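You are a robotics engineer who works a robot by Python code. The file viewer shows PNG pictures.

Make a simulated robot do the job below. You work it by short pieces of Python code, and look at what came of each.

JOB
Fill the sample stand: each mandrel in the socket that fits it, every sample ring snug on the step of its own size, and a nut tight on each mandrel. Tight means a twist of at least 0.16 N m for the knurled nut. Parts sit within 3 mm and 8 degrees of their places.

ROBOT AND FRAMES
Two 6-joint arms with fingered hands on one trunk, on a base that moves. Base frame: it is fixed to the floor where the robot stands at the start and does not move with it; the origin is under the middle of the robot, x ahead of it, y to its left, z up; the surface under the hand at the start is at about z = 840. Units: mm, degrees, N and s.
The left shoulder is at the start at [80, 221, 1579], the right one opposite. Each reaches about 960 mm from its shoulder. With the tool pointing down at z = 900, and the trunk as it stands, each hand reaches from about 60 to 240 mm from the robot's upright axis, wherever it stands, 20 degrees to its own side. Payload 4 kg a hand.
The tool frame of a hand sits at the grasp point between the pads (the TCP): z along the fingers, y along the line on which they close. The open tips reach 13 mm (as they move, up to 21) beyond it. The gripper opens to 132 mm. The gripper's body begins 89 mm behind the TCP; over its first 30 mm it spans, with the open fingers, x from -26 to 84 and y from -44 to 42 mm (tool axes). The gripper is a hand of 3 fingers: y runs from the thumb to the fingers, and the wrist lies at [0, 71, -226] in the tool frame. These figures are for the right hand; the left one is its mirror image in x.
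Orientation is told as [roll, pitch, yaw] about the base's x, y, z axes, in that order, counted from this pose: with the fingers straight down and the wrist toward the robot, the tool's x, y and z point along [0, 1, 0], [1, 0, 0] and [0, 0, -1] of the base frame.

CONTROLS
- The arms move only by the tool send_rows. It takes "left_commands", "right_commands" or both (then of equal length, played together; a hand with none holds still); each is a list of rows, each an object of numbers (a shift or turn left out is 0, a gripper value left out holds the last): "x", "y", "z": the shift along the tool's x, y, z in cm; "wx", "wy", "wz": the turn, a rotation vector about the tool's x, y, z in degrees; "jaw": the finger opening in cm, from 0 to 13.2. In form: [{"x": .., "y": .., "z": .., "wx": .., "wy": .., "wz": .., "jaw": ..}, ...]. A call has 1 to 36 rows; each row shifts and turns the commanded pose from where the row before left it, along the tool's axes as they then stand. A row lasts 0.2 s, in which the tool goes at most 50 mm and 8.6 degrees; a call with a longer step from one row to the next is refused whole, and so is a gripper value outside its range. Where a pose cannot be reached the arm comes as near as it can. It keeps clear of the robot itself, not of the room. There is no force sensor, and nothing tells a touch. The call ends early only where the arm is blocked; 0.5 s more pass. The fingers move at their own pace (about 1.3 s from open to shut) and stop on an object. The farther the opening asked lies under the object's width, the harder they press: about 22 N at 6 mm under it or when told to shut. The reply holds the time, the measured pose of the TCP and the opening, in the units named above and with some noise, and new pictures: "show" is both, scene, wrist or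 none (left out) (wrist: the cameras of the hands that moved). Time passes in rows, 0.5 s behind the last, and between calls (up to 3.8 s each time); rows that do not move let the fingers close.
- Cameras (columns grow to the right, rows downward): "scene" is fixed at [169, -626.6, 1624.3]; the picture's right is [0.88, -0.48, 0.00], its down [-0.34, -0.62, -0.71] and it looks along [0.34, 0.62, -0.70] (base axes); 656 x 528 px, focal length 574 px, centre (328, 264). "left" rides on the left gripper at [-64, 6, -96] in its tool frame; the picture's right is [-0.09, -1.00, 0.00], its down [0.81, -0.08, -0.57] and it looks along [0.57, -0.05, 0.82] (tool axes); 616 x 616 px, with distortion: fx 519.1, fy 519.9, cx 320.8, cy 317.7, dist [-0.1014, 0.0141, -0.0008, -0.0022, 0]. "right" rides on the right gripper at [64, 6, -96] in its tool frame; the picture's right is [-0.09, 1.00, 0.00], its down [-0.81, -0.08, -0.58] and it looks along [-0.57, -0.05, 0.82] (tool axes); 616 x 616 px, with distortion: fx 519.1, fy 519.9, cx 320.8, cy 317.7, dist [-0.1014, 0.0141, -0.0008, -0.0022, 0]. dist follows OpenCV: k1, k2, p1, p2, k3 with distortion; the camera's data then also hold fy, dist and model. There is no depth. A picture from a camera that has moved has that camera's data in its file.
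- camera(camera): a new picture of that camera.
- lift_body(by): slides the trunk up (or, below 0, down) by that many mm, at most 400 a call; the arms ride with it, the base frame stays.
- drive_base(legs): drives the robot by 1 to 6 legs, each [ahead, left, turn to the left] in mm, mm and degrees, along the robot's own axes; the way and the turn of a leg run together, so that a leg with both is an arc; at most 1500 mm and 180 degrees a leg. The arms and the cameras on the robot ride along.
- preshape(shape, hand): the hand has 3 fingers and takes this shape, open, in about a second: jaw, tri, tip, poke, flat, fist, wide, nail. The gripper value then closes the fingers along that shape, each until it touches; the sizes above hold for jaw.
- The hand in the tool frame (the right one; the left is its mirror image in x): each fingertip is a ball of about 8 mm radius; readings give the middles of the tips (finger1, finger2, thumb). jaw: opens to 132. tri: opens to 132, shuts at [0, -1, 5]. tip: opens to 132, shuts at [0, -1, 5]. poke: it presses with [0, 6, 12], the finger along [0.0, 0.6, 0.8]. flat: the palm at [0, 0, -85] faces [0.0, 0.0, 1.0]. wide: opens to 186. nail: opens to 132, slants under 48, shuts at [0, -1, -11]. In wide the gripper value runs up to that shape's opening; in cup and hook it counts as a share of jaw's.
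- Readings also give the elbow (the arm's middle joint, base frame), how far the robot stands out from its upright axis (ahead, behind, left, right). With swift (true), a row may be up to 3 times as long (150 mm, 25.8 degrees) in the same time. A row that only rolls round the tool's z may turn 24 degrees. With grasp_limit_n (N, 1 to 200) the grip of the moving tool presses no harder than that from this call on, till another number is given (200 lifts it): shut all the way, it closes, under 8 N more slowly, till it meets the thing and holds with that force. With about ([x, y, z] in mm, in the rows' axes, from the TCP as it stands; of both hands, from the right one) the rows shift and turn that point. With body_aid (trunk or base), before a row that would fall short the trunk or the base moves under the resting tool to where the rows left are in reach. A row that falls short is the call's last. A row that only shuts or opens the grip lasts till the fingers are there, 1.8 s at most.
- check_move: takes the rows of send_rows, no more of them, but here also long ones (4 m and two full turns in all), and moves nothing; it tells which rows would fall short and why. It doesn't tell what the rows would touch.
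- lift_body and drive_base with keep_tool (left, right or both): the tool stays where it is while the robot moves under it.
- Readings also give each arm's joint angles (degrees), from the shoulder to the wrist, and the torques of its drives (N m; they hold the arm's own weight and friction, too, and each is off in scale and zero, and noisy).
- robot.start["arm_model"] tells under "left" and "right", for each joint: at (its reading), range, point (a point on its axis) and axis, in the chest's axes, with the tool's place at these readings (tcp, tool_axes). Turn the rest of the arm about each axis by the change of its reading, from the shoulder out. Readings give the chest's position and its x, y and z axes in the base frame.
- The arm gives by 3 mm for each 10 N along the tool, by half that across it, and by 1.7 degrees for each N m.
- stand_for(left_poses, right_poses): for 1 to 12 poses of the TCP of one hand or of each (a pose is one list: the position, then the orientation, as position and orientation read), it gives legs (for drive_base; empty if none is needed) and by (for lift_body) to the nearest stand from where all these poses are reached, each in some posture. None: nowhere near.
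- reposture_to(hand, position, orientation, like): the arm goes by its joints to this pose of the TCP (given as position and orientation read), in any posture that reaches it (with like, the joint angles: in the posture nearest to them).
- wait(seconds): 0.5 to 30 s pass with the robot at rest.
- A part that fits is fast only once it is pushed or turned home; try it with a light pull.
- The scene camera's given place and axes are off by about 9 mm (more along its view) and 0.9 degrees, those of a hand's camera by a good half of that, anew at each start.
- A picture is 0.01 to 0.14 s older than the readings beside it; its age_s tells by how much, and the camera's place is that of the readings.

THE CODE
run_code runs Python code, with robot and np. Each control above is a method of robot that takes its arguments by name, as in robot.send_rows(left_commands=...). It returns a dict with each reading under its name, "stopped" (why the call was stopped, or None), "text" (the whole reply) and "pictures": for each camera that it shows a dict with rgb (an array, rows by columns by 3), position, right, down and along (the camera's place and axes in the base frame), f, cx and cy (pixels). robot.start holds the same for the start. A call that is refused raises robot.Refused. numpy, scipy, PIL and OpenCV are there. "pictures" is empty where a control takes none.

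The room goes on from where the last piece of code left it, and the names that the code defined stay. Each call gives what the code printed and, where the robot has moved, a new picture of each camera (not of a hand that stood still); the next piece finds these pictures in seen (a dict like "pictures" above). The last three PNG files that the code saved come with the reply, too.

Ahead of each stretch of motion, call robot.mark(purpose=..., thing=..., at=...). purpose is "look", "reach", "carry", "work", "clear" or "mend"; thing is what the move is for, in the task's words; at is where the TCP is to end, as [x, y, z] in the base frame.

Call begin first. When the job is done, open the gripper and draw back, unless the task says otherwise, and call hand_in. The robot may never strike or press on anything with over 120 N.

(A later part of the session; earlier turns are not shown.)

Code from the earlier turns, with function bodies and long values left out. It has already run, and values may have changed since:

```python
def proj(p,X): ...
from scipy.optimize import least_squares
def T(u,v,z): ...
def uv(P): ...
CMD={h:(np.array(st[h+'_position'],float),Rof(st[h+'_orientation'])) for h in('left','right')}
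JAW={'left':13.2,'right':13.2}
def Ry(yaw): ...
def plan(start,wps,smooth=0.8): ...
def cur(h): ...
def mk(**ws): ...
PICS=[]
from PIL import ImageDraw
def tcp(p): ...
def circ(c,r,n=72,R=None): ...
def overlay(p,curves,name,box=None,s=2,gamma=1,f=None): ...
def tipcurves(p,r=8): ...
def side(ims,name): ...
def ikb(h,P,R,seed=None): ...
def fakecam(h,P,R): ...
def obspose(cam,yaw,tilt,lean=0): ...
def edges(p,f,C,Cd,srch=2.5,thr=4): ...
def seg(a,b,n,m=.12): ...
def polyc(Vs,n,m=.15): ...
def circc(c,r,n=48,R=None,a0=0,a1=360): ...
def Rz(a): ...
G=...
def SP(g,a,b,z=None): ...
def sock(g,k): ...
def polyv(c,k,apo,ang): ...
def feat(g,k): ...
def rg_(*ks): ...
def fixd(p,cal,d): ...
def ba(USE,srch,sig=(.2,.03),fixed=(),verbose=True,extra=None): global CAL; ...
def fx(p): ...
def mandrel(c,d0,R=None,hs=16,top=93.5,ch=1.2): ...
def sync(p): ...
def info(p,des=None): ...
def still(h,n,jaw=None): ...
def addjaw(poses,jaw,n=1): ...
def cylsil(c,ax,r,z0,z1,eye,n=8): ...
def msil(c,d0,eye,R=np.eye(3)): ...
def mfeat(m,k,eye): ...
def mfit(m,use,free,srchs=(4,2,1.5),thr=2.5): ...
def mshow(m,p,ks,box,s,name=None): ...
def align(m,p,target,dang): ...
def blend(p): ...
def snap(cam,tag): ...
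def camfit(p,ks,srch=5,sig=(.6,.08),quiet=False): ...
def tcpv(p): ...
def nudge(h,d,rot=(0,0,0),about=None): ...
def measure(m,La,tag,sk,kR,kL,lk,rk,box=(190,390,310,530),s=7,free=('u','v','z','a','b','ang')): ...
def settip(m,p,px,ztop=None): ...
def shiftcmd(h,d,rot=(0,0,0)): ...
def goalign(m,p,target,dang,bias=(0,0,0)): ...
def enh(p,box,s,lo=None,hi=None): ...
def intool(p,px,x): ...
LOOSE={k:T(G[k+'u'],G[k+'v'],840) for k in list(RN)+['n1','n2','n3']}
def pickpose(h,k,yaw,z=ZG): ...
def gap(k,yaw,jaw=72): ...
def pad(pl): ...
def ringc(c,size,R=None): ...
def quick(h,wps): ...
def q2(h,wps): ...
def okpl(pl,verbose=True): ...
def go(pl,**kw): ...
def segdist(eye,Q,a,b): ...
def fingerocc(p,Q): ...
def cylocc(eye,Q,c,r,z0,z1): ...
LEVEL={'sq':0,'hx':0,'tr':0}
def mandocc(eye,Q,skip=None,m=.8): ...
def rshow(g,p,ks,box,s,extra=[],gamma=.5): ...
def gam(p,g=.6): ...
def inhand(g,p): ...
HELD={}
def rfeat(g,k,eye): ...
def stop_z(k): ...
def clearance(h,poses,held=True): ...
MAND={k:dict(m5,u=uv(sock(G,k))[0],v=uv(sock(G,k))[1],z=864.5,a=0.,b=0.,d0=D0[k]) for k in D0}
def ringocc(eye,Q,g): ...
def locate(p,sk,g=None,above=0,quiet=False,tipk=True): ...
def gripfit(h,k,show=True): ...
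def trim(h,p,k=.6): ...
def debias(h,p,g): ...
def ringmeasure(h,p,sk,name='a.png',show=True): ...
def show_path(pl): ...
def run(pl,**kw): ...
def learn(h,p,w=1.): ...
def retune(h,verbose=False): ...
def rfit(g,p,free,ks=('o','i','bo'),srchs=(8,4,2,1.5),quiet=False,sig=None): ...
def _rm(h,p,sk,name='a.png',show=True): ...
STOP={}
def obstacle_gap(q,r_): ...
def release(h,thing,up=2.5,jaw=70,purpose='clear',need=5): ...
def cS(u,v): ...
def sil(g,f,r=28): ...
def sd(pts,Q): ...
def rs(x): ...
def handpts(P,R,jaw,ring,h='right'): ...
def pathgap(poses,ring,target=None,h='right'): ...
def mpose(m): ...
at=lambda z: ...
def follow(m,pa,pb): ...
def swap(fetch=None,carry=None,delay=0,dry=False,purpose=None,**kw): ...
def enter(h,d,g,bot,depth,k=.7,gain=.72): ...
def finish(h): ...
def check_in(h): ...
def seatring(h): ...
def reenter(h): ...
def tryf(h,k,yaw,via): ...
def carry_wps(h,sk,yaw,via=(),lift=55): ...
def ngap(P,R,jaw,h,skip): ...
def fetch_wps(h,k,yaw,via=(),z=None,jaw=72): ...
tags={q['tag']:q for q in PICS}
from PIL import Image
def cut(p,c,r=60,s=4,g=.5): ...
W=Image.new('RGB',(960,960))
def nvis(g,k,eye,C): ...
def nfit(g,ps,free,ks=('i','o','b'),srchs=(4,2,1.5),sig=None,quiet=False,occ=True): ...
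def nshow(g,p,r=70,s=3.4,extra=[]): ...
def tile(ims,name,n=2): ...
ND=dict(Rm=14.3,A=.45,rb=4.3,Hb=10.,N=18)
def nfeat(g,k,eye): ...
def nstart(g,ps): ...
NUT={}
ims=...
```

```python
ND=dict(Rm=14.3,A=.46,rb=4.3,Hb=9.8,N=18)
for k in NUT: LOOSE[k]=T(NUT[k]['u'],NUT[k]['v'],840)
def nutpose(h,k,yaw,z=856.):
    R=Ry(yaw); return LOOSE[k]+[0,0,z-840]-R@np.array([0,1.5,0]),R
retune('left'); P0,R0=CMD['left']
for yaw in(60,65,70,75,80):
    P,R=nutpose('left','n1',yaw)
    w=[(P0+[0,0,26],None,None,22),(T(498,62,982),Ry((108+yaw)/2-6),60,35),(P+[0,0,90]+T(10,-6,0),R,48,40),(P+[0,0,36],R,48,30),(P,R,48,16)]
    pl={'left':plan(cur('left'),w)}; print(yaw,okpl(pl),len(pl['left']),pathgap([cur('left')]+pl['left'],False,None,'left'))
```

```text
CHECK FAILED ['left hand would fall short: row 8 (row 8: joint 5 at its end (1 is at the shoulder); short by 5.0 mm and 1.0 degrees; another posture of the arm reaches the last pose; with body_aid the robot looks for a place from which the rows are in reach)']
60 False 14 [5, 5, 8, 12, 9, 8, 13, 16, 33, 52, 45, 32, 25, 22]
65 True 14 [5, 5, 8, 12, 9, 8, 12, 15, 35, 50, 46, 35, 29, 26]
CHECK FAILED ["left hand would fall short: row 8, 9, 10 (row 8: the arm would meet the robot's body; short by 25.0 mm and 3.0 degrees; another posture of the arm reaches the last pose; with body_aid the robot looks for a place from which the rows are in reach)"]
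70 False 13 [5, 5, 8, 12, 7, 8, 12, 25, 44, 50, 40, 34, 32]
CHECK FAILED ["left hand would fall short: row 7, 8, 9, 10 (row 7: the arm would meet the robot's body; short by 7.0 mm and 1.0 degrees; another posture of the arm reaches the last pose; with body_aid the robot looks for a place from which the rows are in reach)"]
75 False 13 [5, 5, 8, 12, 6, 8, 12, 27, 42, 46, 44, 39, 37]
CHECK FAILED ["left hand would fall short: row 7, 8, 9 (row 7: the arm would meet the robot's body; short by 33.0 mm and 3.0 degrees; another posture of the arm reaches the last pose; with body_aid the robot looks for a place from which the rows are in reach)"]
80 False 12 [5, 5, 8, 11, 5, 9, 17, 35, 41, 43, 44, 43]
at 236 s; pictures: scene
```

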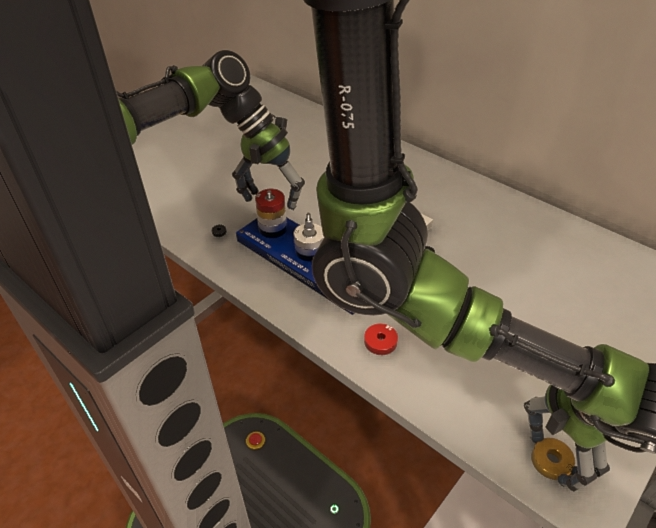

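```python
import re
def yawrange(h,c,mid,z=965,step=8):
    out=[]
    P0,R0=CMD[h]; P=c*[1,1,0]+[0,0,z]
    pre=[(P0*[1,1,0]+[0,0,1000]+T(40,0,0),R0),(P+[0,0,35],Ry(mid)),(P,Ry(mid))]
    for sg in(-1,1):
        t=quick(h,pre+[(P,Ry(mid+sg*step*i)) for i in range(1,33)])
        if t.startswith('every'): out.append((mid+sg*step*32,'')); continue
        m=re.search(r'\(row (\d+): ([^;(]*)',t); i=int(m.group(1)) if m else int(re.search(r'row (\d+)',t).group(1))
        out.append((mid+sg*step*(i-4) if i>3 else None,m.group(2)[:22] if m else t[-30:]))
    return out
for d in(0,60,120,170,220,260):
    print(d,'L sq',yawrange('left',sock(G,'sq')+T(d,0,0),100),'R tr',yawrange('right',sock(G,'tr')+T(d,0,0),-85))
    print('   L hx',yawrange('left',sock(G,'hx')+T(d,0,0),90),'R hx',yawrange('right',sock(G,'hx')+T(d,0,0),-75))
```

```text
0 L sq [(52, '27, 28, 29, 30, 31, 32, 33, 34'), (156, '28, 29, 30, 31, 32, 33, 34, 35')] R tr [(None, '20, 21, 22, 23, 24, 25, 26, 27'), (None, '24, 25, 26, 27, 28, 29, 30, 31')]
   L hx [(34, '28, 29, 30, 31, 32, 33, 34, 35'), (138, '27, 28, 29, 30, 31, 32, 33, 34')] R hx [(None, '20, 21, 22, 23, 24, 25, 26, 27'), (None, '20, 21, 22, 23, 24, 25, 26, 27')]
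60 L sq [(52, '27, 28, 29, 30, 31, 32, 33, 34'), (164, '29, 30, 31, 32, 33, 34, 35 (ro')] R tr [(None, '6, 27, 28, 29, 30, 31, 32, 33,'), (None, '5, 26, 27, 28, 29, 30, 31, 32,')]
   L hx [(34, '28, 29, 30, 31, 32, 33, 34, 35'), (146, '28, 29, 30, 31, 32, 33, 34, 35')] R hx [(None, '6, 27, 28, 29, 30, 31, 32, 33,'), (None, '6, 27, 28, 29, 30, 31, 32, 33,')]
120 L sq [(52, '27, 28, 29, 30, 31, 32, 33, 34'), (164, '29, 30, 31, 32, 33, 34, 35 (ro')] R tr [(None, '7, 28, 29, 30, 31, 32, 33, 34,'), (None, '5, 26, 27, 28, 29, 30, 31, 32,')]
   L hx [(34, '28, 29, 30, 31, 32, 33, 34, 35'), (146, '28, 29, 30, 31, 32, 33, 34, 35')] R hx [(None, '6, 27, 28, 29, 30, 31, 32, 33,'), (None, '6, 27, 28, 29, 30, 31, 32, 33,')]
170 L sq [(52, '27, 28, 29, 30, 31, 32, 33, 34'), (164, '29, 30, 31, 32, 33, 34, 35 (ro')] R tr [(None, '7, 28, 29, 30, 31, 32, 33, 34,'), (None, '6, 27, 28, 29, 30, 31, 32, 33,')]
   L hx [(34, '28, 29, 30, 31, 32, 33, 34, 35'), (154, '29, 30, 31, 32, 33, 34, 35 (ro')] R hx [(None, '7, 28, 29, 30, 31, 32, 33, 34,'), (None, '7, 28, 29, 30, 31, 32, 33, 34,')]
220 L sq [(44, '28, 29, 30, 31, 32, 33, 34, 35'), (164, '29, 30, 31, 32, 33, 34, 35 (ro')] R tr [(None, '7, 28, 29, 30, 31, 32, 33, 34,'), (None, '6, 27, 28, 29, 30, 31, 32, 33,')]
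   L hx [(26, '29, 30, 31, 32, 33, 34, 35 (ro'), (154, '29, 30, 31, 32, 33, 34, 35 (ro')] R hx [(None, '7, 28, 29, 30, 31, 32, 33, 34 '), (None, 'joint 5 at its end ')]
260 L sq [(36, 'joint '), (164, '29, 30, 31, 32, 33, 34, 35 (ro')] R tr [(None, '8, 29, 30, 31, 32, 33, 34, 35 '), (None, 'joint 5 at its end ')]
   L hx [(10, 'joint 5 at its end '), (154, '29, 30, 31, 32, 33, 34, 35 (ro')] R hx [(None, '8, 29, 30, 31, 32, 33, 34, 35 '), (None, 'joint 5 at its end ')]
at 236 s; pictures: scene
```

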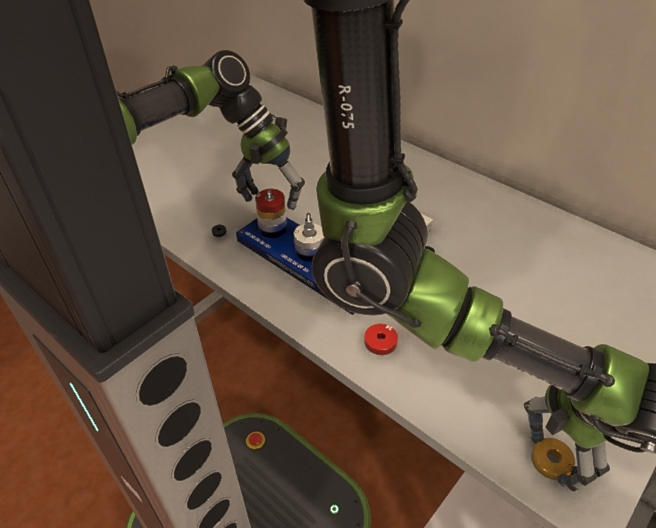

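```python
for d in(260,280,290,300,310,320,340):
    print(d,'L hx',[a[0] for a in yawrange('left',sock(G,'hx')+T(d,0,0),90,step=9)],yawrange('left',sock(G,'hx')+T(d,0,0),90,step=9)[0][1])
```

```text
260 L hx [9, 153] joint 5 at its end 
280 L hx [-189, 153] joint 6 at its end 
290 L hx [-189, 153] joint 6 at its end 
300 L hx [18, 153] the arm is stretched
310 L hx [27, 153] the arm is stretched
320 L hx [45, 153] the arm is stretched
340 L hx [63, 162] th
at 236 s; pictures: scene
```

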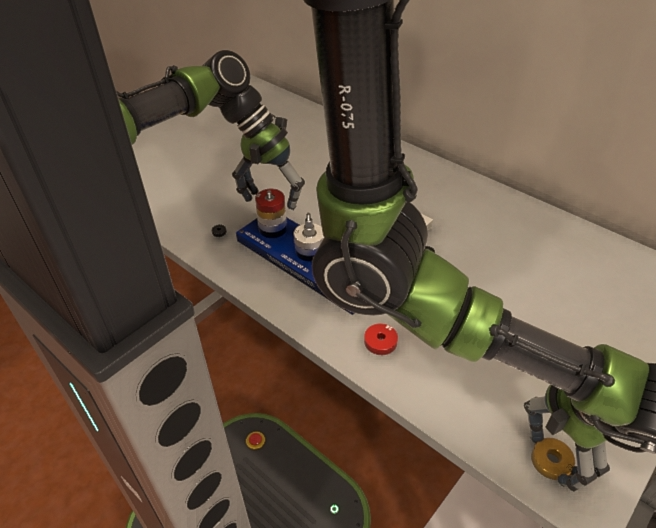

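```python
def n1path(yaw,dy=0,du=0):
    P0,R0=CMD['left']; P,R=nutpose('left','n1',yaw+dy); e=T(du,0,0)
    return [(P0+[0,0,27],None,None,22),(T(506,72,984)+e,Ry(88+dy),62,35),(P+[0,0,72]+T(24,4,0)+e,Ry(yaw+dy+3),48,36),(P+[0,0,34]+T(3,0,0)+e,R,48,26),(P+e,R,48,15)]
for yaw in(64,67,70):
    print(yaw,[okpl({'left':plan(cur('left'),n1path(yaw,dy,du))},False) for dy,du in((0,0),(-4,0),(4,0),(0,-6),(-8,0),(8,0))])
pl=plan(cur('left'),n1path(66)); print(pathgap([cur('left')]+pl,False,None,'left')); show_path({'left':pl})
```

```text
64 [True, True, True, True, False, True]
67 [True, True, True, True, True, True]
70 [True, True, True, True, True, True]
[5, 5, 8, 11, 5, 7, 8, 22, 39, 46, 35, 30, 27]
left [[513, 21, 946], [513, 22, 959], [512, 32, 972], [509, 50, 978], [505, 69, 979], [494, 86, 965], [480, 103, 943], [466, 112, 921], [455, 112, 900], [449, 111, 882], [447, 111, 868], [446, 111, 858], [446, 111, 856]]
at 236 s; pictures: scene
```

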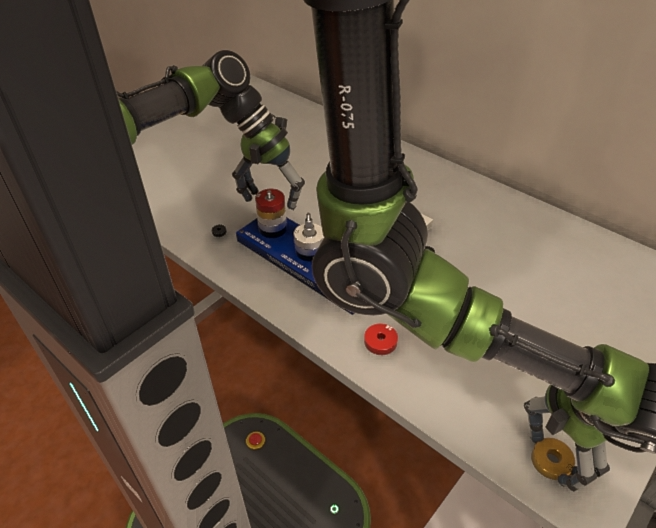

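```python
retune('left'); retune('right'); COMP=np.array([-1.0,-1.2,0])
wl=n1path(68); wl[0]=(CMD['left'][0]+[0,0,31],None,None,22); wl[1]=(T(506,76,991),Ry(89),62,35)
viaR=[(T(512,-470,950),Ry(-100),None,45),(T(560,-260,990),Ry(-70),None,45)]
wr=carry_wps('right','hx',-55,viaR,45); COMP=np.zeros(3)
pl={'left':plan(cur('left'),wl),'right':plan(cur('right'),wr)}
gl=pathgap([cur('left')]+pl['left'],False,None,'left'); gr=pathgap([cur('right')]+pl['right'],True,'hx','right'); print(gl,gr); assert min(gl+gr)>=4
pl['left']=addjaw(pl['left'],48,1); pl['left']=addjaw(pl['left'],12); pl=pad(pl); show_path(pl)
robot.mark(purpose='carry',thing='sample ring 20',at=(wr[-1][0]-[0,0,19]).tolist())
r=go(pl,quiet=True); print(r['left_gripper_width'],r['left_fingertips'])
p=snap('right','stop20'); STOP['right']=('hx',)+ringmeasure('right',p,'hx'); learn('right',p)
pn=snap('left','gripn1')
```

```text
[5, 5, 9, 15, 10, 12, 11, 22, 38, 47, 37, 32, 30] [348, 348, 345, 326, 293, 256, 220, 184, 146, 109, 78, 50, 33, 19, 18, 24, 19, 26, 20, 17, 16]
left [[513, 21, 946], [513, 21, 959], [512, 30, 975], [509, 49, 983], [505, 70, 985], [494, 88, 971], [480, 104, 945], [466, 113, 921], [455, 112, 899], [449, 111, 882], [447, 111, 868], [446, 111, 858], [446, 111, 856], [446, 111, 856], [446, 111, 856], [446, 111, 856], [446, 111, 856], [446, 111, 856], [446, 111, 856], [446, 111, 856], [446, 111, 856]]
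right [[440, -611, 858], [440, -611, 870], [442, -607, 892], [454, -583, 911], [473, -546, 924], [492, -510, 936], [509, -472, 948], [521, -432, 957], [530, -390, 965], [540, -349, 973], [549, -307, 981], [555, -266, 988], [550, -224, 992], [539, -182, 995], [528, -141, 997], [519, -106, 998], [513, -83, 993], [511, -77, 981], [511, -77, 963], [511, -77, 950], [511, -77, 948]]
26.4 [[-12.6, 19.2, 3.6], [12.3, 18.4, 4.5], [-0.8, -17.2, 2.2]]
cam [-0.01 -0.54  0.61 -0.   -0.02  0.03] mandrel d [-0.13 -0.01] [-0.   -0.03] [('eF', 35, 0.06), ('eN', 20, 0.04), ('s5', 20, 0.38), ('tip', 23, 0.24)]
{'u': 512.31, 'v': -78.48, 'z': 946.42, 'a': -0.19, 'b': 0.31} [('o', 64, 0.27), ('i', 48, 0.33), ('bo', 30, 0.89)]
ring moved in hand [-0.06  1.21 -0.59 -0.45  0.6 ] tilt -0.19 0.31 | tcp-cmd [ 1.    0.09 -0.18]
  => offset [0.77 0.49 3.14] over seat 19.4
at 241 s; pictures: scene, right, left, a.png
```

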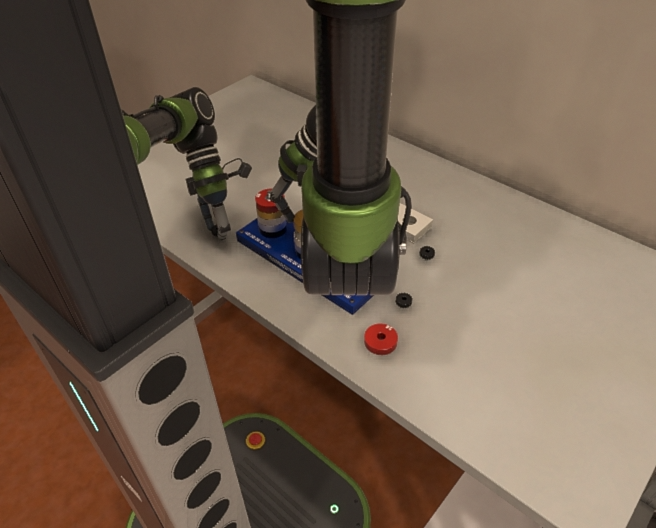

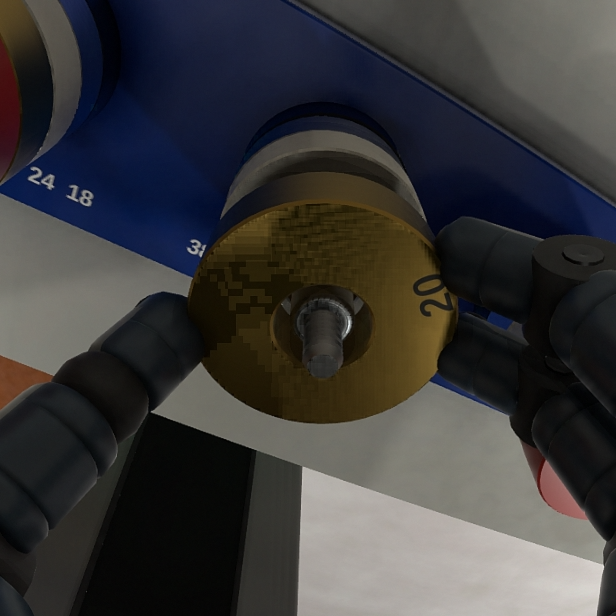

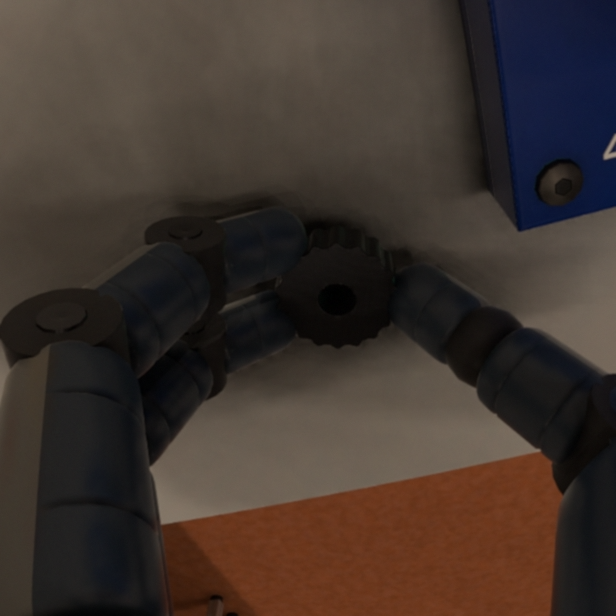

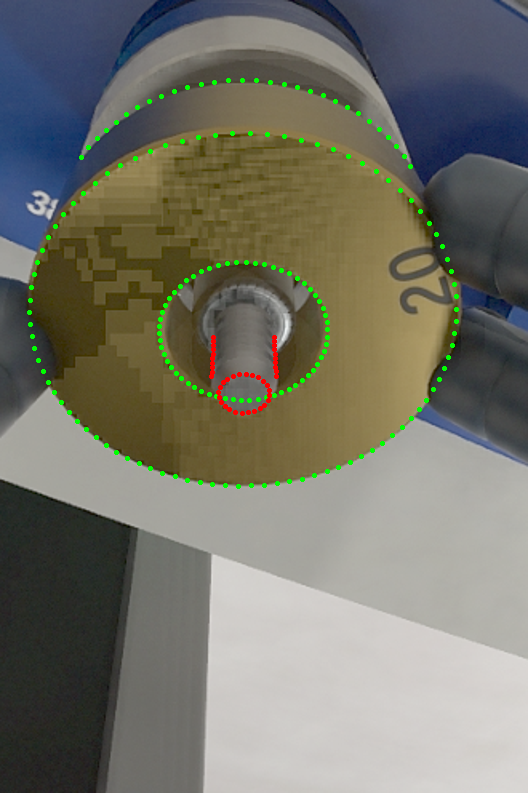

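```python
def nutgrip(h,p,z=855.):
    P,R=tcp(p); w=uv(P+R@[0,1.5,0]); g=dict(ND,u=w[0],v=w[1],z=z,a=0.,b=0.,ph=0.)
    g=nfit(g,[p],['u','v'],('i',),(16,10,4,2),quiet=True,occ=False)
    g=min([nfit(dict(g,ph=ph),[p],['u','v','z','ph'],('i','o'),(2.5,1.5),quiet=True,sig=dict(z=1)) for ph in range(0,20,4)],key=lambda g:g['cost'])
    g=nfit(g,[p],['u','v','z','ph','a','b'],srchs=(2,1.5),sig=dict(z=1,a=1.5,b=1.5)); print('in hand',inhand(g,p),'tcp-cmd',uv(P-CMD[h][0])); return g
gn=nutgrip('left',pn); nshow(gn,pn,90,4).save('b.png'); NH={'left':(gn,pn)}; LOOSE.pop('n1'); learn('left',pn,.7)
seatring('right')
```

```text
{'u': 444.37, 'v': 112.73, 'z': 855.47, 'ph': 11.02, 'a': 0.01, 'b': 0.15, 'cost': 0.57} [('i', 29, 0.29), ('o', 29, 0.53), ('b', 13, 0.73)]
in hand (array([1.47, 2.25, 1.72]), array([-0.01, -0.  , -1.  ])) tcp-cmd [-1.13 -0.78  1.2 ]
cam [-0.51 -0.44 -0.26 -0.02 -0.06  0.06] mandrel d [-0.15 -0.13] [ 0.03 -0.04] [('eF', 32, 0.08), ('eN', 20, 0.07), ('s5', 19, 0.31), ('tip', 24, 0.28)]
{'u': 509.5, 'v': -80.22, 'z': 941.99, 'a': -0.16, 'b': -0.3} [('o', 37, 0.51), ('i', 37, 0.48), ('bo', 26, 0.54)]
ring moved in hand [-0.25 -0.21  0.29  0.07 -0.43] tilt -0.16 -0.30 | tcp-cmd [-0.94 -1.05  3.54]
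  => offset [-1.84 -1.09 -1.3 ] over seat 15.0
Traceback (most recent call last):
  File "code117", line 7, in <module>
    seatring('right')
    ~~~~~~~~^^^^^^^^^
  File "code82", line 22, in seatring
    go({h:enter(h,d,g,bot,d[2]+5.3)},quiet=True); check_in(h); finish(h)
                                                  ~~~~~~~~^^^
  File "code82", line 15, in check_in
    if d[2]>-3.2: raise RuntimeError('ring did not enter')
                  ^^^^^^^^^^^^^^^^^^^^^^^^^^^^^^^^^^^^^^^^
RuntimeError: ring did not enter
at 243 s; pictures: scene, right, b.png, c.png
```

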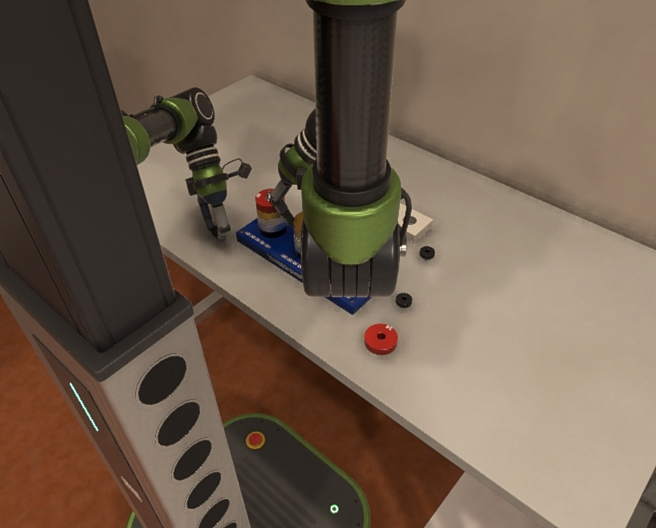

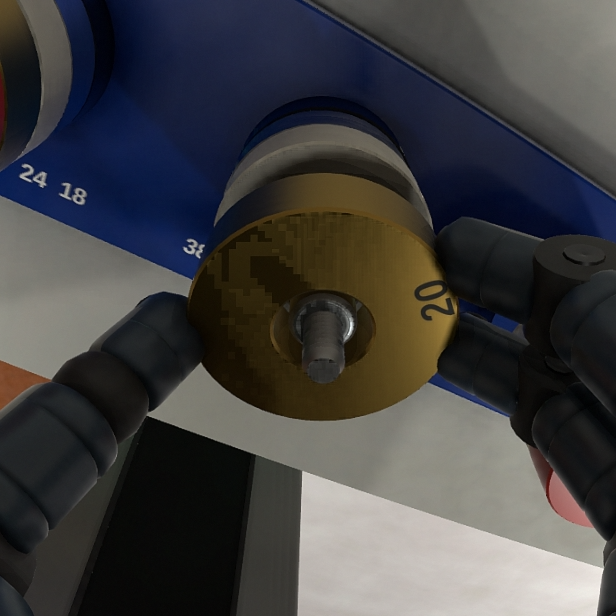

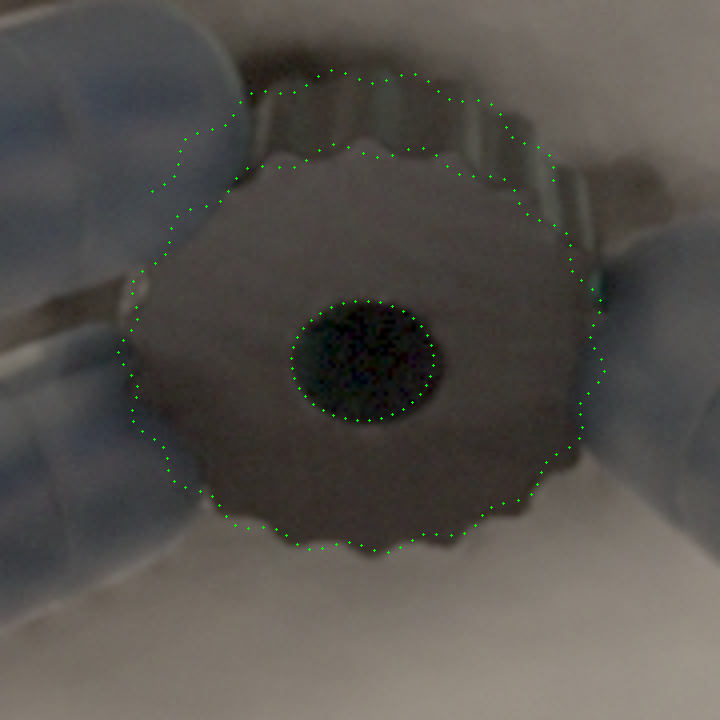

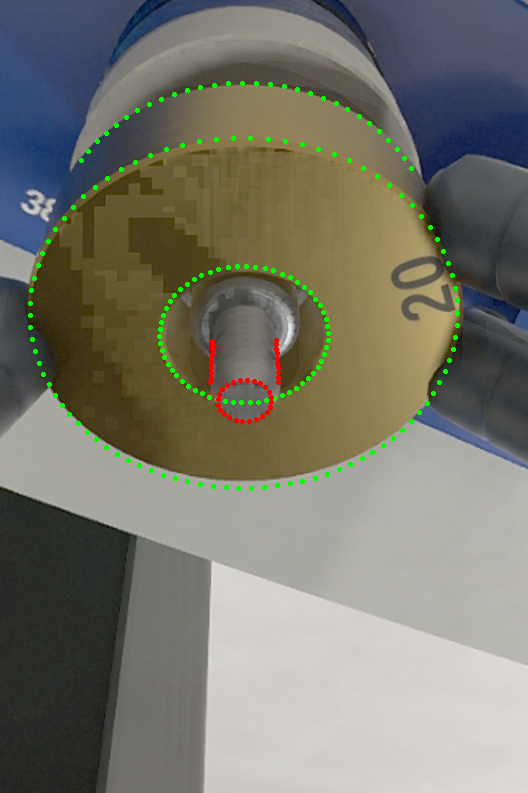

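```python
def refit(h,p):
    g=dict(HELD[h][0]); best=None
    g2=rfit(dict(g),p,['u','v','z','a','b'],ks=('o','i'),srchs=(10,6,3),quiet=True,sig=dict(u=3,v=3,z=3,a=6,b=6))
    g2=rfit(g2,p,['u','v','z','a','b'],srchs=(3,2,1.5),sig=dict(u=3,v=3,z=3,a=6,b=6))
    rshow(g2,p,('o','i','bo'),(170,120,500,460),2.2).save('a.png'); return g2
p=[q for q in PICS if q['tag']=='in20'][-1]; g2=refit('right',p); gd=debias('right',p,g2); c,R=mpose(gd); bot=c-16*R[:,2]
print('bottom',uv(bot)-[MAND['hx']['u'],MAND['hx']['v'],928.2],'tcp',uv(tcpv(p)[0]),'cmd',uv(CMD['right'][0]))
```

```text
{'u': 509.35, 'v': -80.36, 'z': 942.09, 'a': 1.92, 'b': -3.01} [('o', 67, 0.24), ('i', 47, 0.39), ('bo', 30, 0.8)]
bottom [-1.42 -0.8  -0.87] tcp [509.53 -78.68 942.81] cmd [510.47 -77.64 939.28]
at 243 s; pictures: a.png
```

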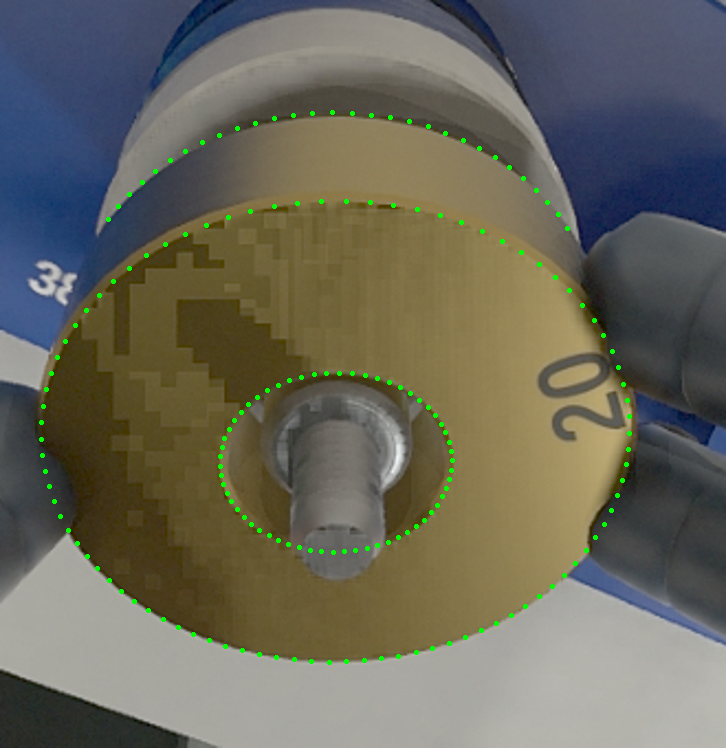

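```python
h='right'; HELD[h]=(g2,p); j=JAW[h]*10
P1,R1=nudge(h,(0,0,4.5)); P2,R2=nudge(h,(1.0,.6,5.8),(-1.92*.85,3.01*.85,0),bot-[0,0,3.5])
robot.mark(purpose='mend',thing='sample ring 20',at=P2.tolist())
go({h:[(P1,R1,j),(P2,R2,j),(P2,R2,j)]},quiet=True)
p=snap(h,'stop20b'); STOP[h]=('hx',)+ringmeasure(h,p,'hx')
```

```text
cam [ 0.11 -0.05  0.5  -0.03 -0.03  0.03] mandrel d [-0.15  0.04] [ 0.   -0.03] [('eF', 32, 0.07), ('eN', 19, 0.09), ('s5', 18, 0.42), ('tip', 22, 0.23)]
{'u': 512.31, 'v': -77.91, 'z': 943.29, 'a': -0.31, 'b': -0.02} [('o', 57, 0.3), ('i', 33, 0.81), ('bo', 29, 0.17)]
ring moved in hand [-0.01  0.21  0.23 -0.78  0.38] tilt -0.31 -0.02 | tcp-cmd [ 0.37  0.17 -1.3 ]
  => offset [ 0.94  1.02 -0.05] over seat 16.2
at 244 s; pictures: scene, right, a.png
```

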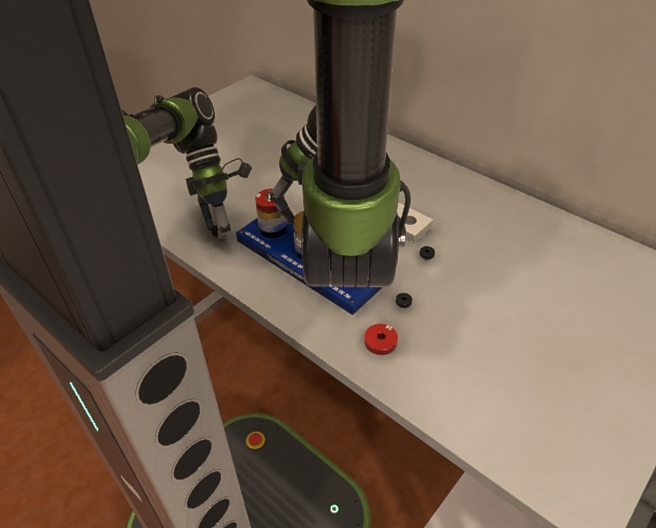

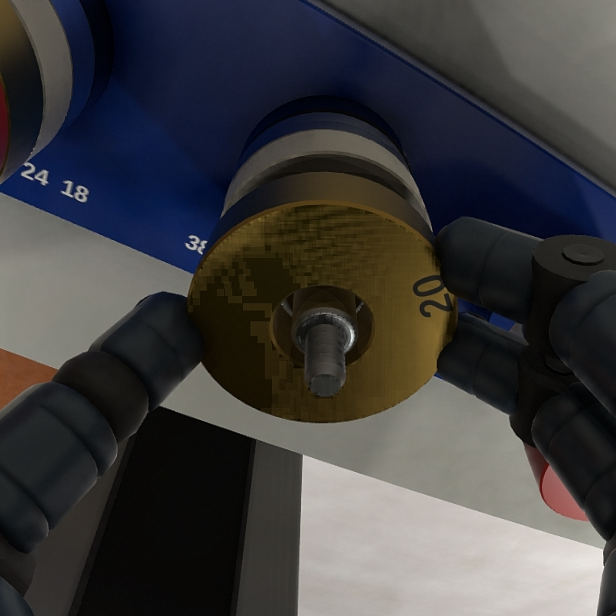

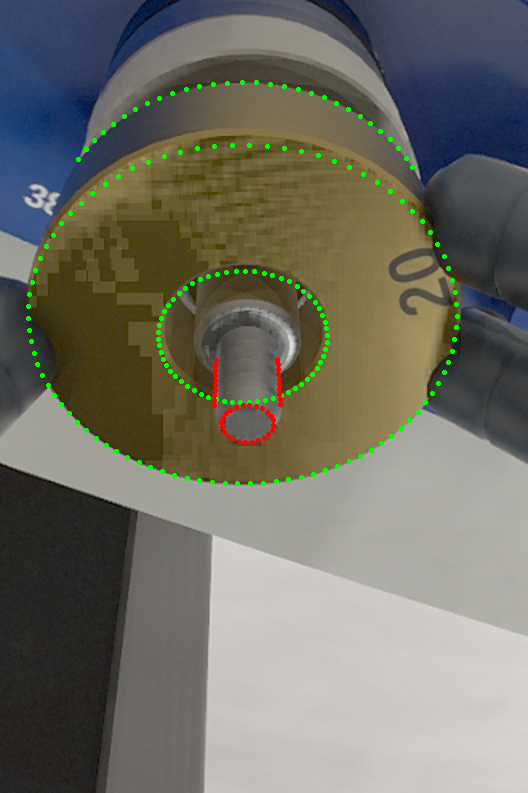

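```python
g2=refit('right',p); gd=debias('right',p,g2); c,R=mpose(gd); bot=c-16*R[:,2]
print('bottom',uv(bot)-[MAND['hx']['u'],MAND['hx']['v'],928.2],'tcp',uv(tcpv(p)[0]),'cmd',uv(CMD['right'][0]),MAND['hx']['u'],MAND['hx']['v'])
print(inhand(g2,p))
```

```text
{'u': 512.54, 'v': -77.81, 'z': 942.52, 'a': -1.52, 'b': 2.38} [('o', 68, 0.34), ('i', 48, 0.35), ('bo', 30, 0.59)]
bottom [ 0.32  0.81 -0.49] tcp [512.53 -76.43 943.73] cmd [512.16 -76.6  945.03] 512.3816614108248 -78.58481349645442
(array([-0.72,  1.15,  1.24]), array([ 0., -0., -1.]))
at 244 s; pictures: a.png
```

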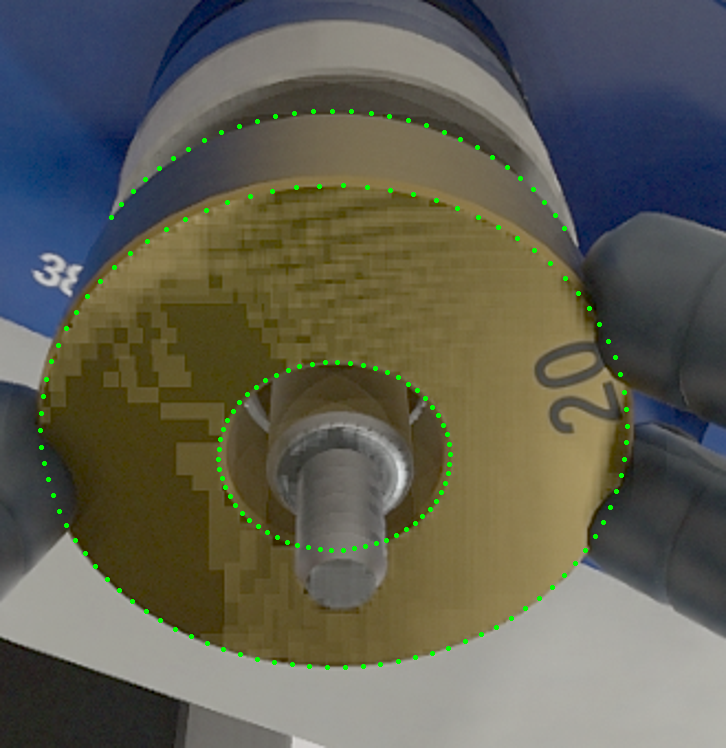

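```python
HELD[h]=(g2,p); P,R=CMD[h]
robot.mark(purpose='mend',thing='sample ring 20',at=(P-[0,0,17]).tolist())
go({h:[(P-[0,0,z],R,j) for z in(1.2,2.6,4.2,6.2)]},quiet=True)
p=snap(h,'in20b'); STOP[h]=('hx',)+ringmeasure(h,p,'hx')
g2=refit('right',p); gd=debias('right',p,g2); c,R=mpose(gd); bot=c-16*R[:,2]
print('bottom',uv(bot)-[MAND['hx']['u'],MAND['hx']['v'],928.2])
```

```text
cam [ 0.15 -0.16  0.8  -0.04 -0.05  0.03] mandrel d [-0.29  0.05] [-0.   -0.06] [('eF', 31, 0.1), ('eN', 19, 0.05), ('s5', 18, 0.31), ('tip', 24, 0.17)]
{'u': 511.86, 'v': -78.34, 'z': 936.4, 'a': -1.66, 'b': 2.47} [('o', 62, 0.31), ('i', 40, 0.42), ('bo', 28, 0.46)]
ring moved in hand [ 0.07 -0.11  0.01 -0.04  0.09] tilt -1.66 2.47 | tcp-cmd [-0.38 -0.26 -1.23]
  => offset [-0.03  0.19 -6.91] over seat 9.4
{'u': 511.86, 'v': -78.34, 'z': 936.39, 'a': -1.68, 'b': 2.48} [('o', 62, 0.29), ('i', 39, 0.42), ('bo', 28, 0.47)]
bottom [-0.4   0.24 -6.62]
at 245 s; pictures: scene, right, a.png
```

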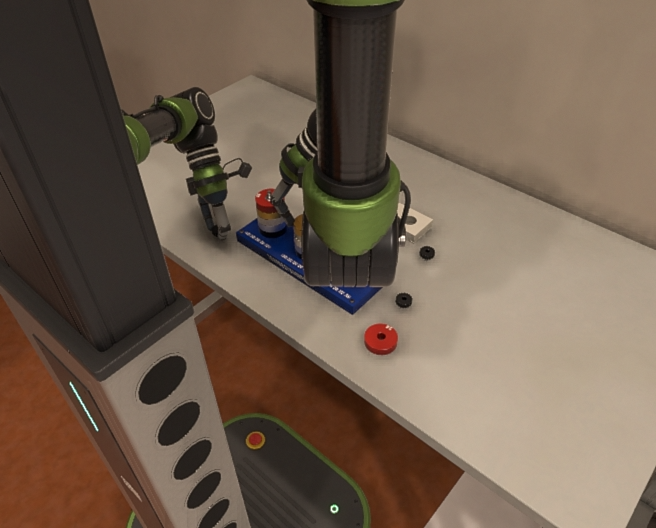

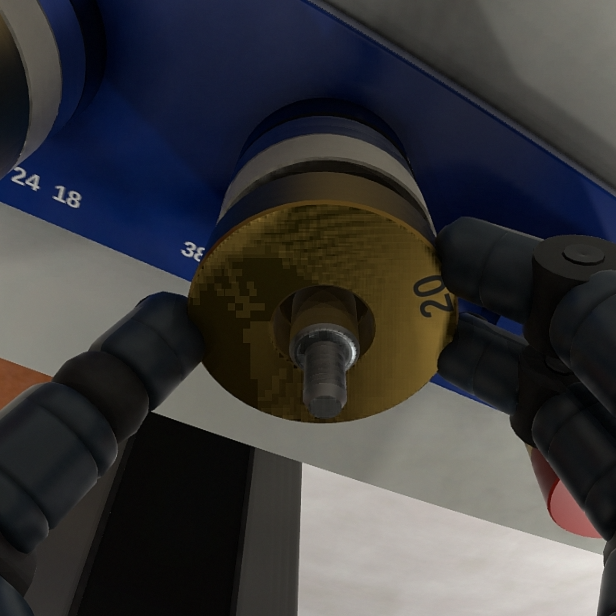

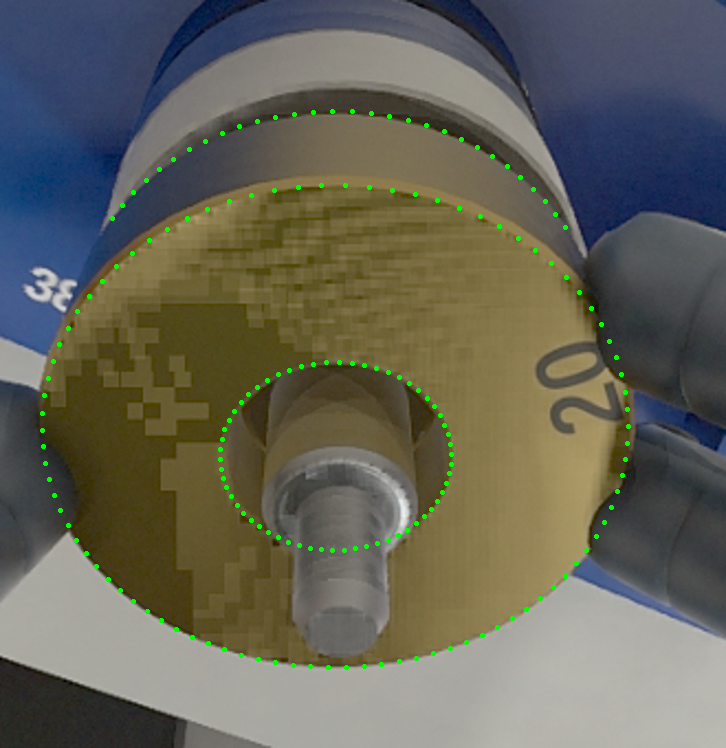

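```python
Pn,Rn=nudge(h,(.6,.2,-(9.4+3.0)),(1.65,-2.5,0),bot+[0,0,5]); robot.mark(purpose='work',thing='sample ring 20',at=Pn.tolist())
go(mk(right=[(Pn,Rn,None,5)]),quiet=True)
p=snap(h,'home20'); d,seat,g,bot=ringmeasure(h,p,'hx','c.png'); g2=refit(h,p)
assert abs(seat)<1.3 and np.hypot(g2['a'],g2['b'])<1.5
print('room',ngap(*CMD[h],70,h,'hx'))
release(h,'sample ring 20'); LEVEL['hx']+=1; print(LEVEL)
```

```text
cam [-0.26 -0.17  0.11 -0.02 -0.03  0.03] mandrel d [-0.1  -0.05] [ 0.02 -0.03] [('eF', 32, 0.08), ('eN', 27, 0.07), ('s5', 17, 0.36), ('tip', 23, 0.3)]
{'u': 511.87, 'v': -79.25, 'z': 927.41, 'a': 0.04, 'b': -0.16} [('o', 56, 0.18), ('i', 15, 0.13)]
ring moved in hand [ 0.18  0.26  0.69  0.17 -0.23] tilt 0.04 -0.16 | tcp-cmd [-0.67 -1.31  1.49]
  => offset [  0.44  -0.14 -15.88] over seat 0.4
{'u': 512.03, 'v': -79.17, 'z': 927.71, 'a': 0.25, 'b': -0.48} [('o', 57, 0.12), ('i', 15, 0.18)]
room 17.0
opened 70.6 [[11.9, 43.5, 5.3], [-12.2, 43.1, 4.8], [0.1, -45.2, 3.9]]
{'sq': 5, 'hx': 4, 'tr': 5}
at 248 s; pictures: scene, right, c.png, a.png
```

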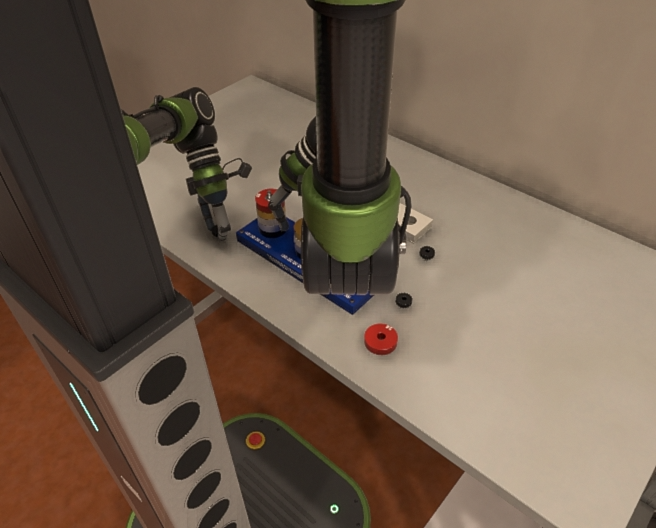

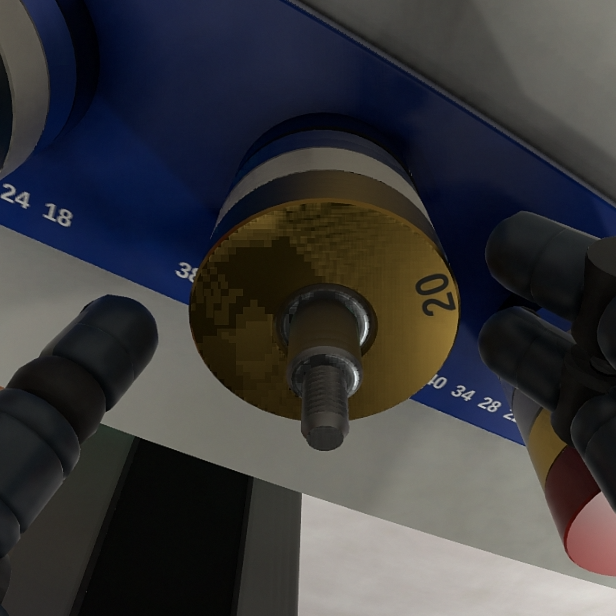

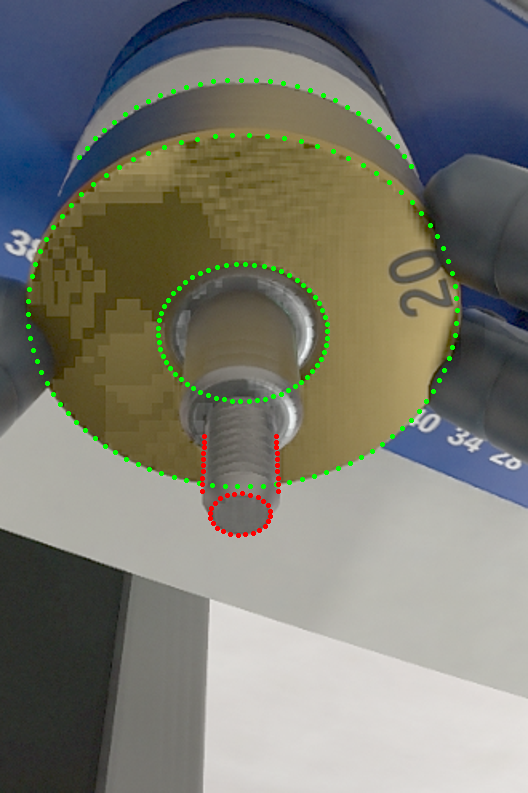

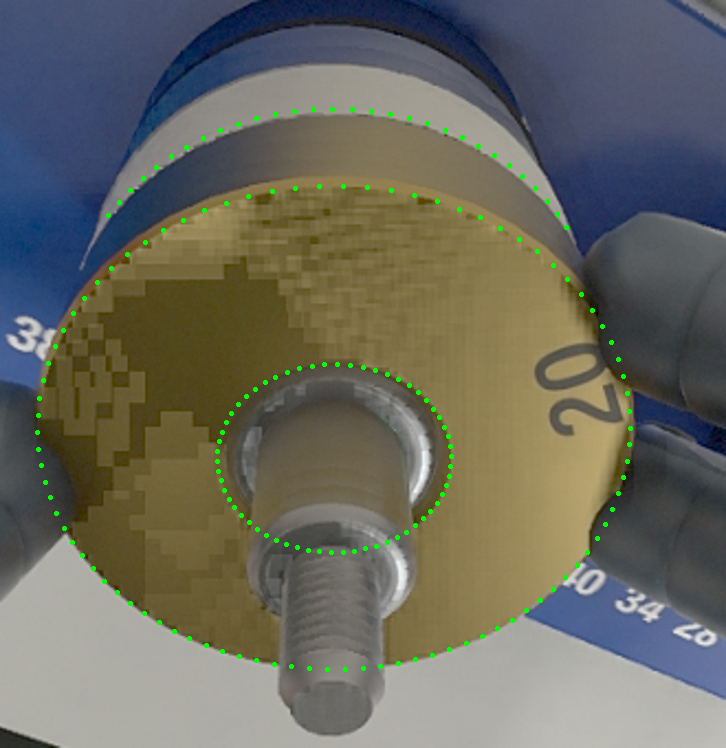

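```python
def p14(yaw,dy=0,du=0):
    P0,R0=CMD['right']; P,R=pickpose('right','14',yaw+dy); e=T(du,0,0)
    return [(P0*[1,1,0]+[0,0,958],None,None,28),(P0*[1,1,0]+T(1,-6,987),None,None,28),(T(520,-235,990)+e,Ry(-66+dy),72,45),(P+[0,0,70]+T(32,6,0)+e,Ry(yaw+dy),72,42),(P+[0,0,34]+T(3,0,0)+e,R,72,28),(P+e,R,72,16)]
retune('right')
for yaw in(-66,-72,-78,-85):
    print(yaw,gap('14',yaw),[okpl({'right':plan(cur('right'),p14(yaw,dy,du))},False) for dy,du in((0,0),(-4,0),(4,0),(0,-6),(-8,0),(8,0))])
pl=plan(cur('right'),p14(-72)); print(pathgap([cur('right')]+pl,False,None,'right')); show_path({'right':pl})
```

```text
-66 63.7 [True, True, True, True, True, True]
-72 68.4 [True, True, True, True, True, True]
-78 73.1 [True, True, True, True, True, True]
-85 78.0 [True, True, True, True, True, True]
[5, 5, 13, 20, 17, 19, 17, 16, 15, 30, 48, 61, 68, 67, 65]
right [[512, -77, 932], [512, -77, 950], [513, -82, 974], [514, -106, 986], [516, -146, 988], [518, -187, 989], [517, -226, 986], [506, -255, 968], [489, -279, 943], [472, -295, 920], [457, -300, 900], [449, -302, 883], [447, -302, 868], [446, -302, 858], [445, -302, 856]]
at 248 s; pictures: scene
```

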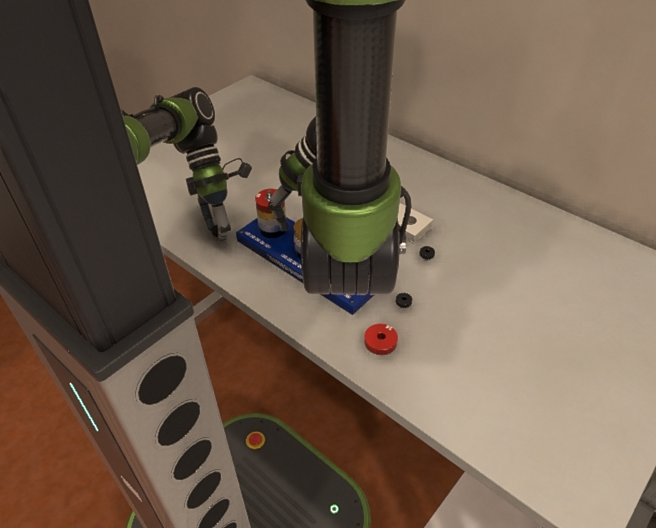

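```python
w=p14(-72); robot.mark(purpose='reach',thing='sample ring 14',at=w[-1][0].tolist())
r=go({'right':addjaw(plan(cur('right'),w),38)},quiet=True); p=gripfit('right','14'); learn('right',p,.7)
```

```text
{'u': 446.87, 'v': -303.41, 'z': 856.92} [('o', 67, 0.54), ('i', 55, 0.2), ('bo', 29, 0.57)]
14 in hand [ 0.48  1.95 -0.03] tcp-cmd [0.33 0.17 0.89] w 48.7
at 253 s; pictures: scene, right, b.png
```

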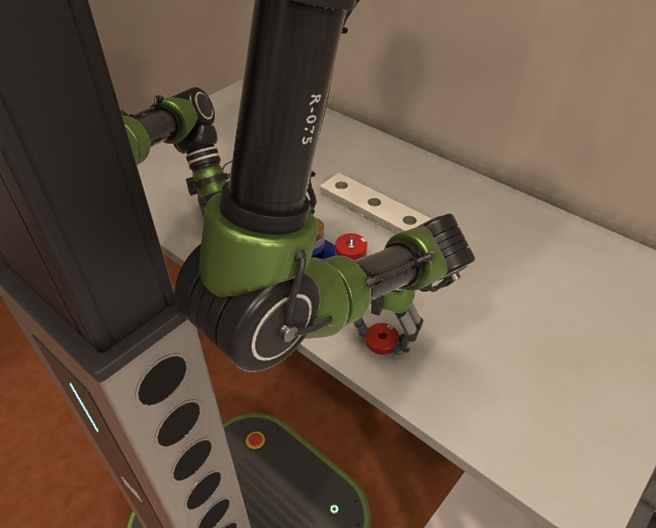

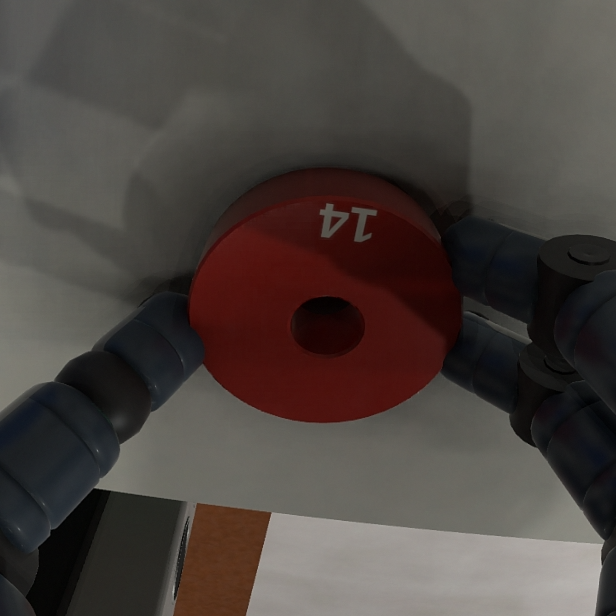

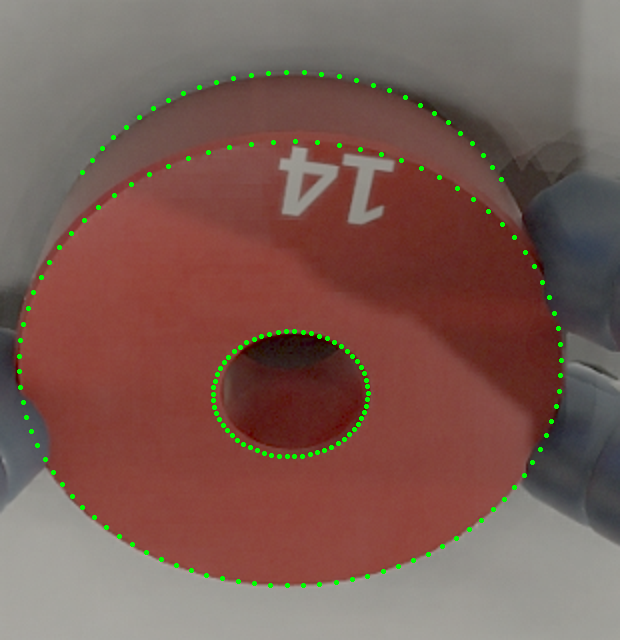

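```python
COMP=np.array([-1.1,-1.3,0])
def carry14():
    g,p=HELD['right']; o,_=inhand(g,p); P0,R0=CMD['right']; R=Ry(-56); c=sock(G,'hx')*[1,1,0]+T(*COMP); at=lambda z:c+[0,0,z]-R@o
    return [(P0+[0,0,14],None,None,14),(P0+[0,0,40]+T(3,0,0),None,None,30),(P0+[0,0,85]+T(34,8,0),None,None,42),(T(520,-240,998),Ry(-66),None,45),(at(1000)+T(3,-42,0),R,None,45),(at(999),R,None,24),(at(978),R,None,11),(at(stop_z(4)),R,None,11)]
retune('right'); w=carry14(); COMP=np.zeros(3); pl={'right':plan(cur('right'),w)}
gp=pathgap([cur('right')]+pl['right'],True,'hx','right'); print(gp); assert min(gp)>8
robot.mark(purpose='carry',thing='sample ring 14',at=(w[-1][0]-[0,0,18]).tolist())
go(pl,quiet=True); p=snap('right','stop14'); STOP['right']=('hx',)+ringmeasure('right',p,'hx'); learn('right',p)
```

```text
[65, 66, 69, 60, 43, 28, 26, 21, 23, 26, 22, 22, 26, 21, 19, 19]
cam [ 0.04 -0.4   0.32  0.01 -0.04  0.08] mandrel d [-0.04 -0.01] [ 0.   -0.01] [('eF', 34, 0.07), ('eN', 20, 0.06), ('tip', 17, 0.06)]
{'u': 511.02, 'v': -78.87, 'z': 961.29, 'a': 0.53, 'b': 0.4} [('o', 64, 0.38), ('i', 51, 0.14), ('bo', 30, 0.59)]
ring moved in hand [ 0.27 -0.06 -0.09  0.6   0.56] tilt 0.53 0.40 | tcp-cmd [-0.53  1.07 -0.82]
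  => offset [-0.66  0.3   3.01] over seat 18.3
at 257 s; pictures: scene, right, a.png
```

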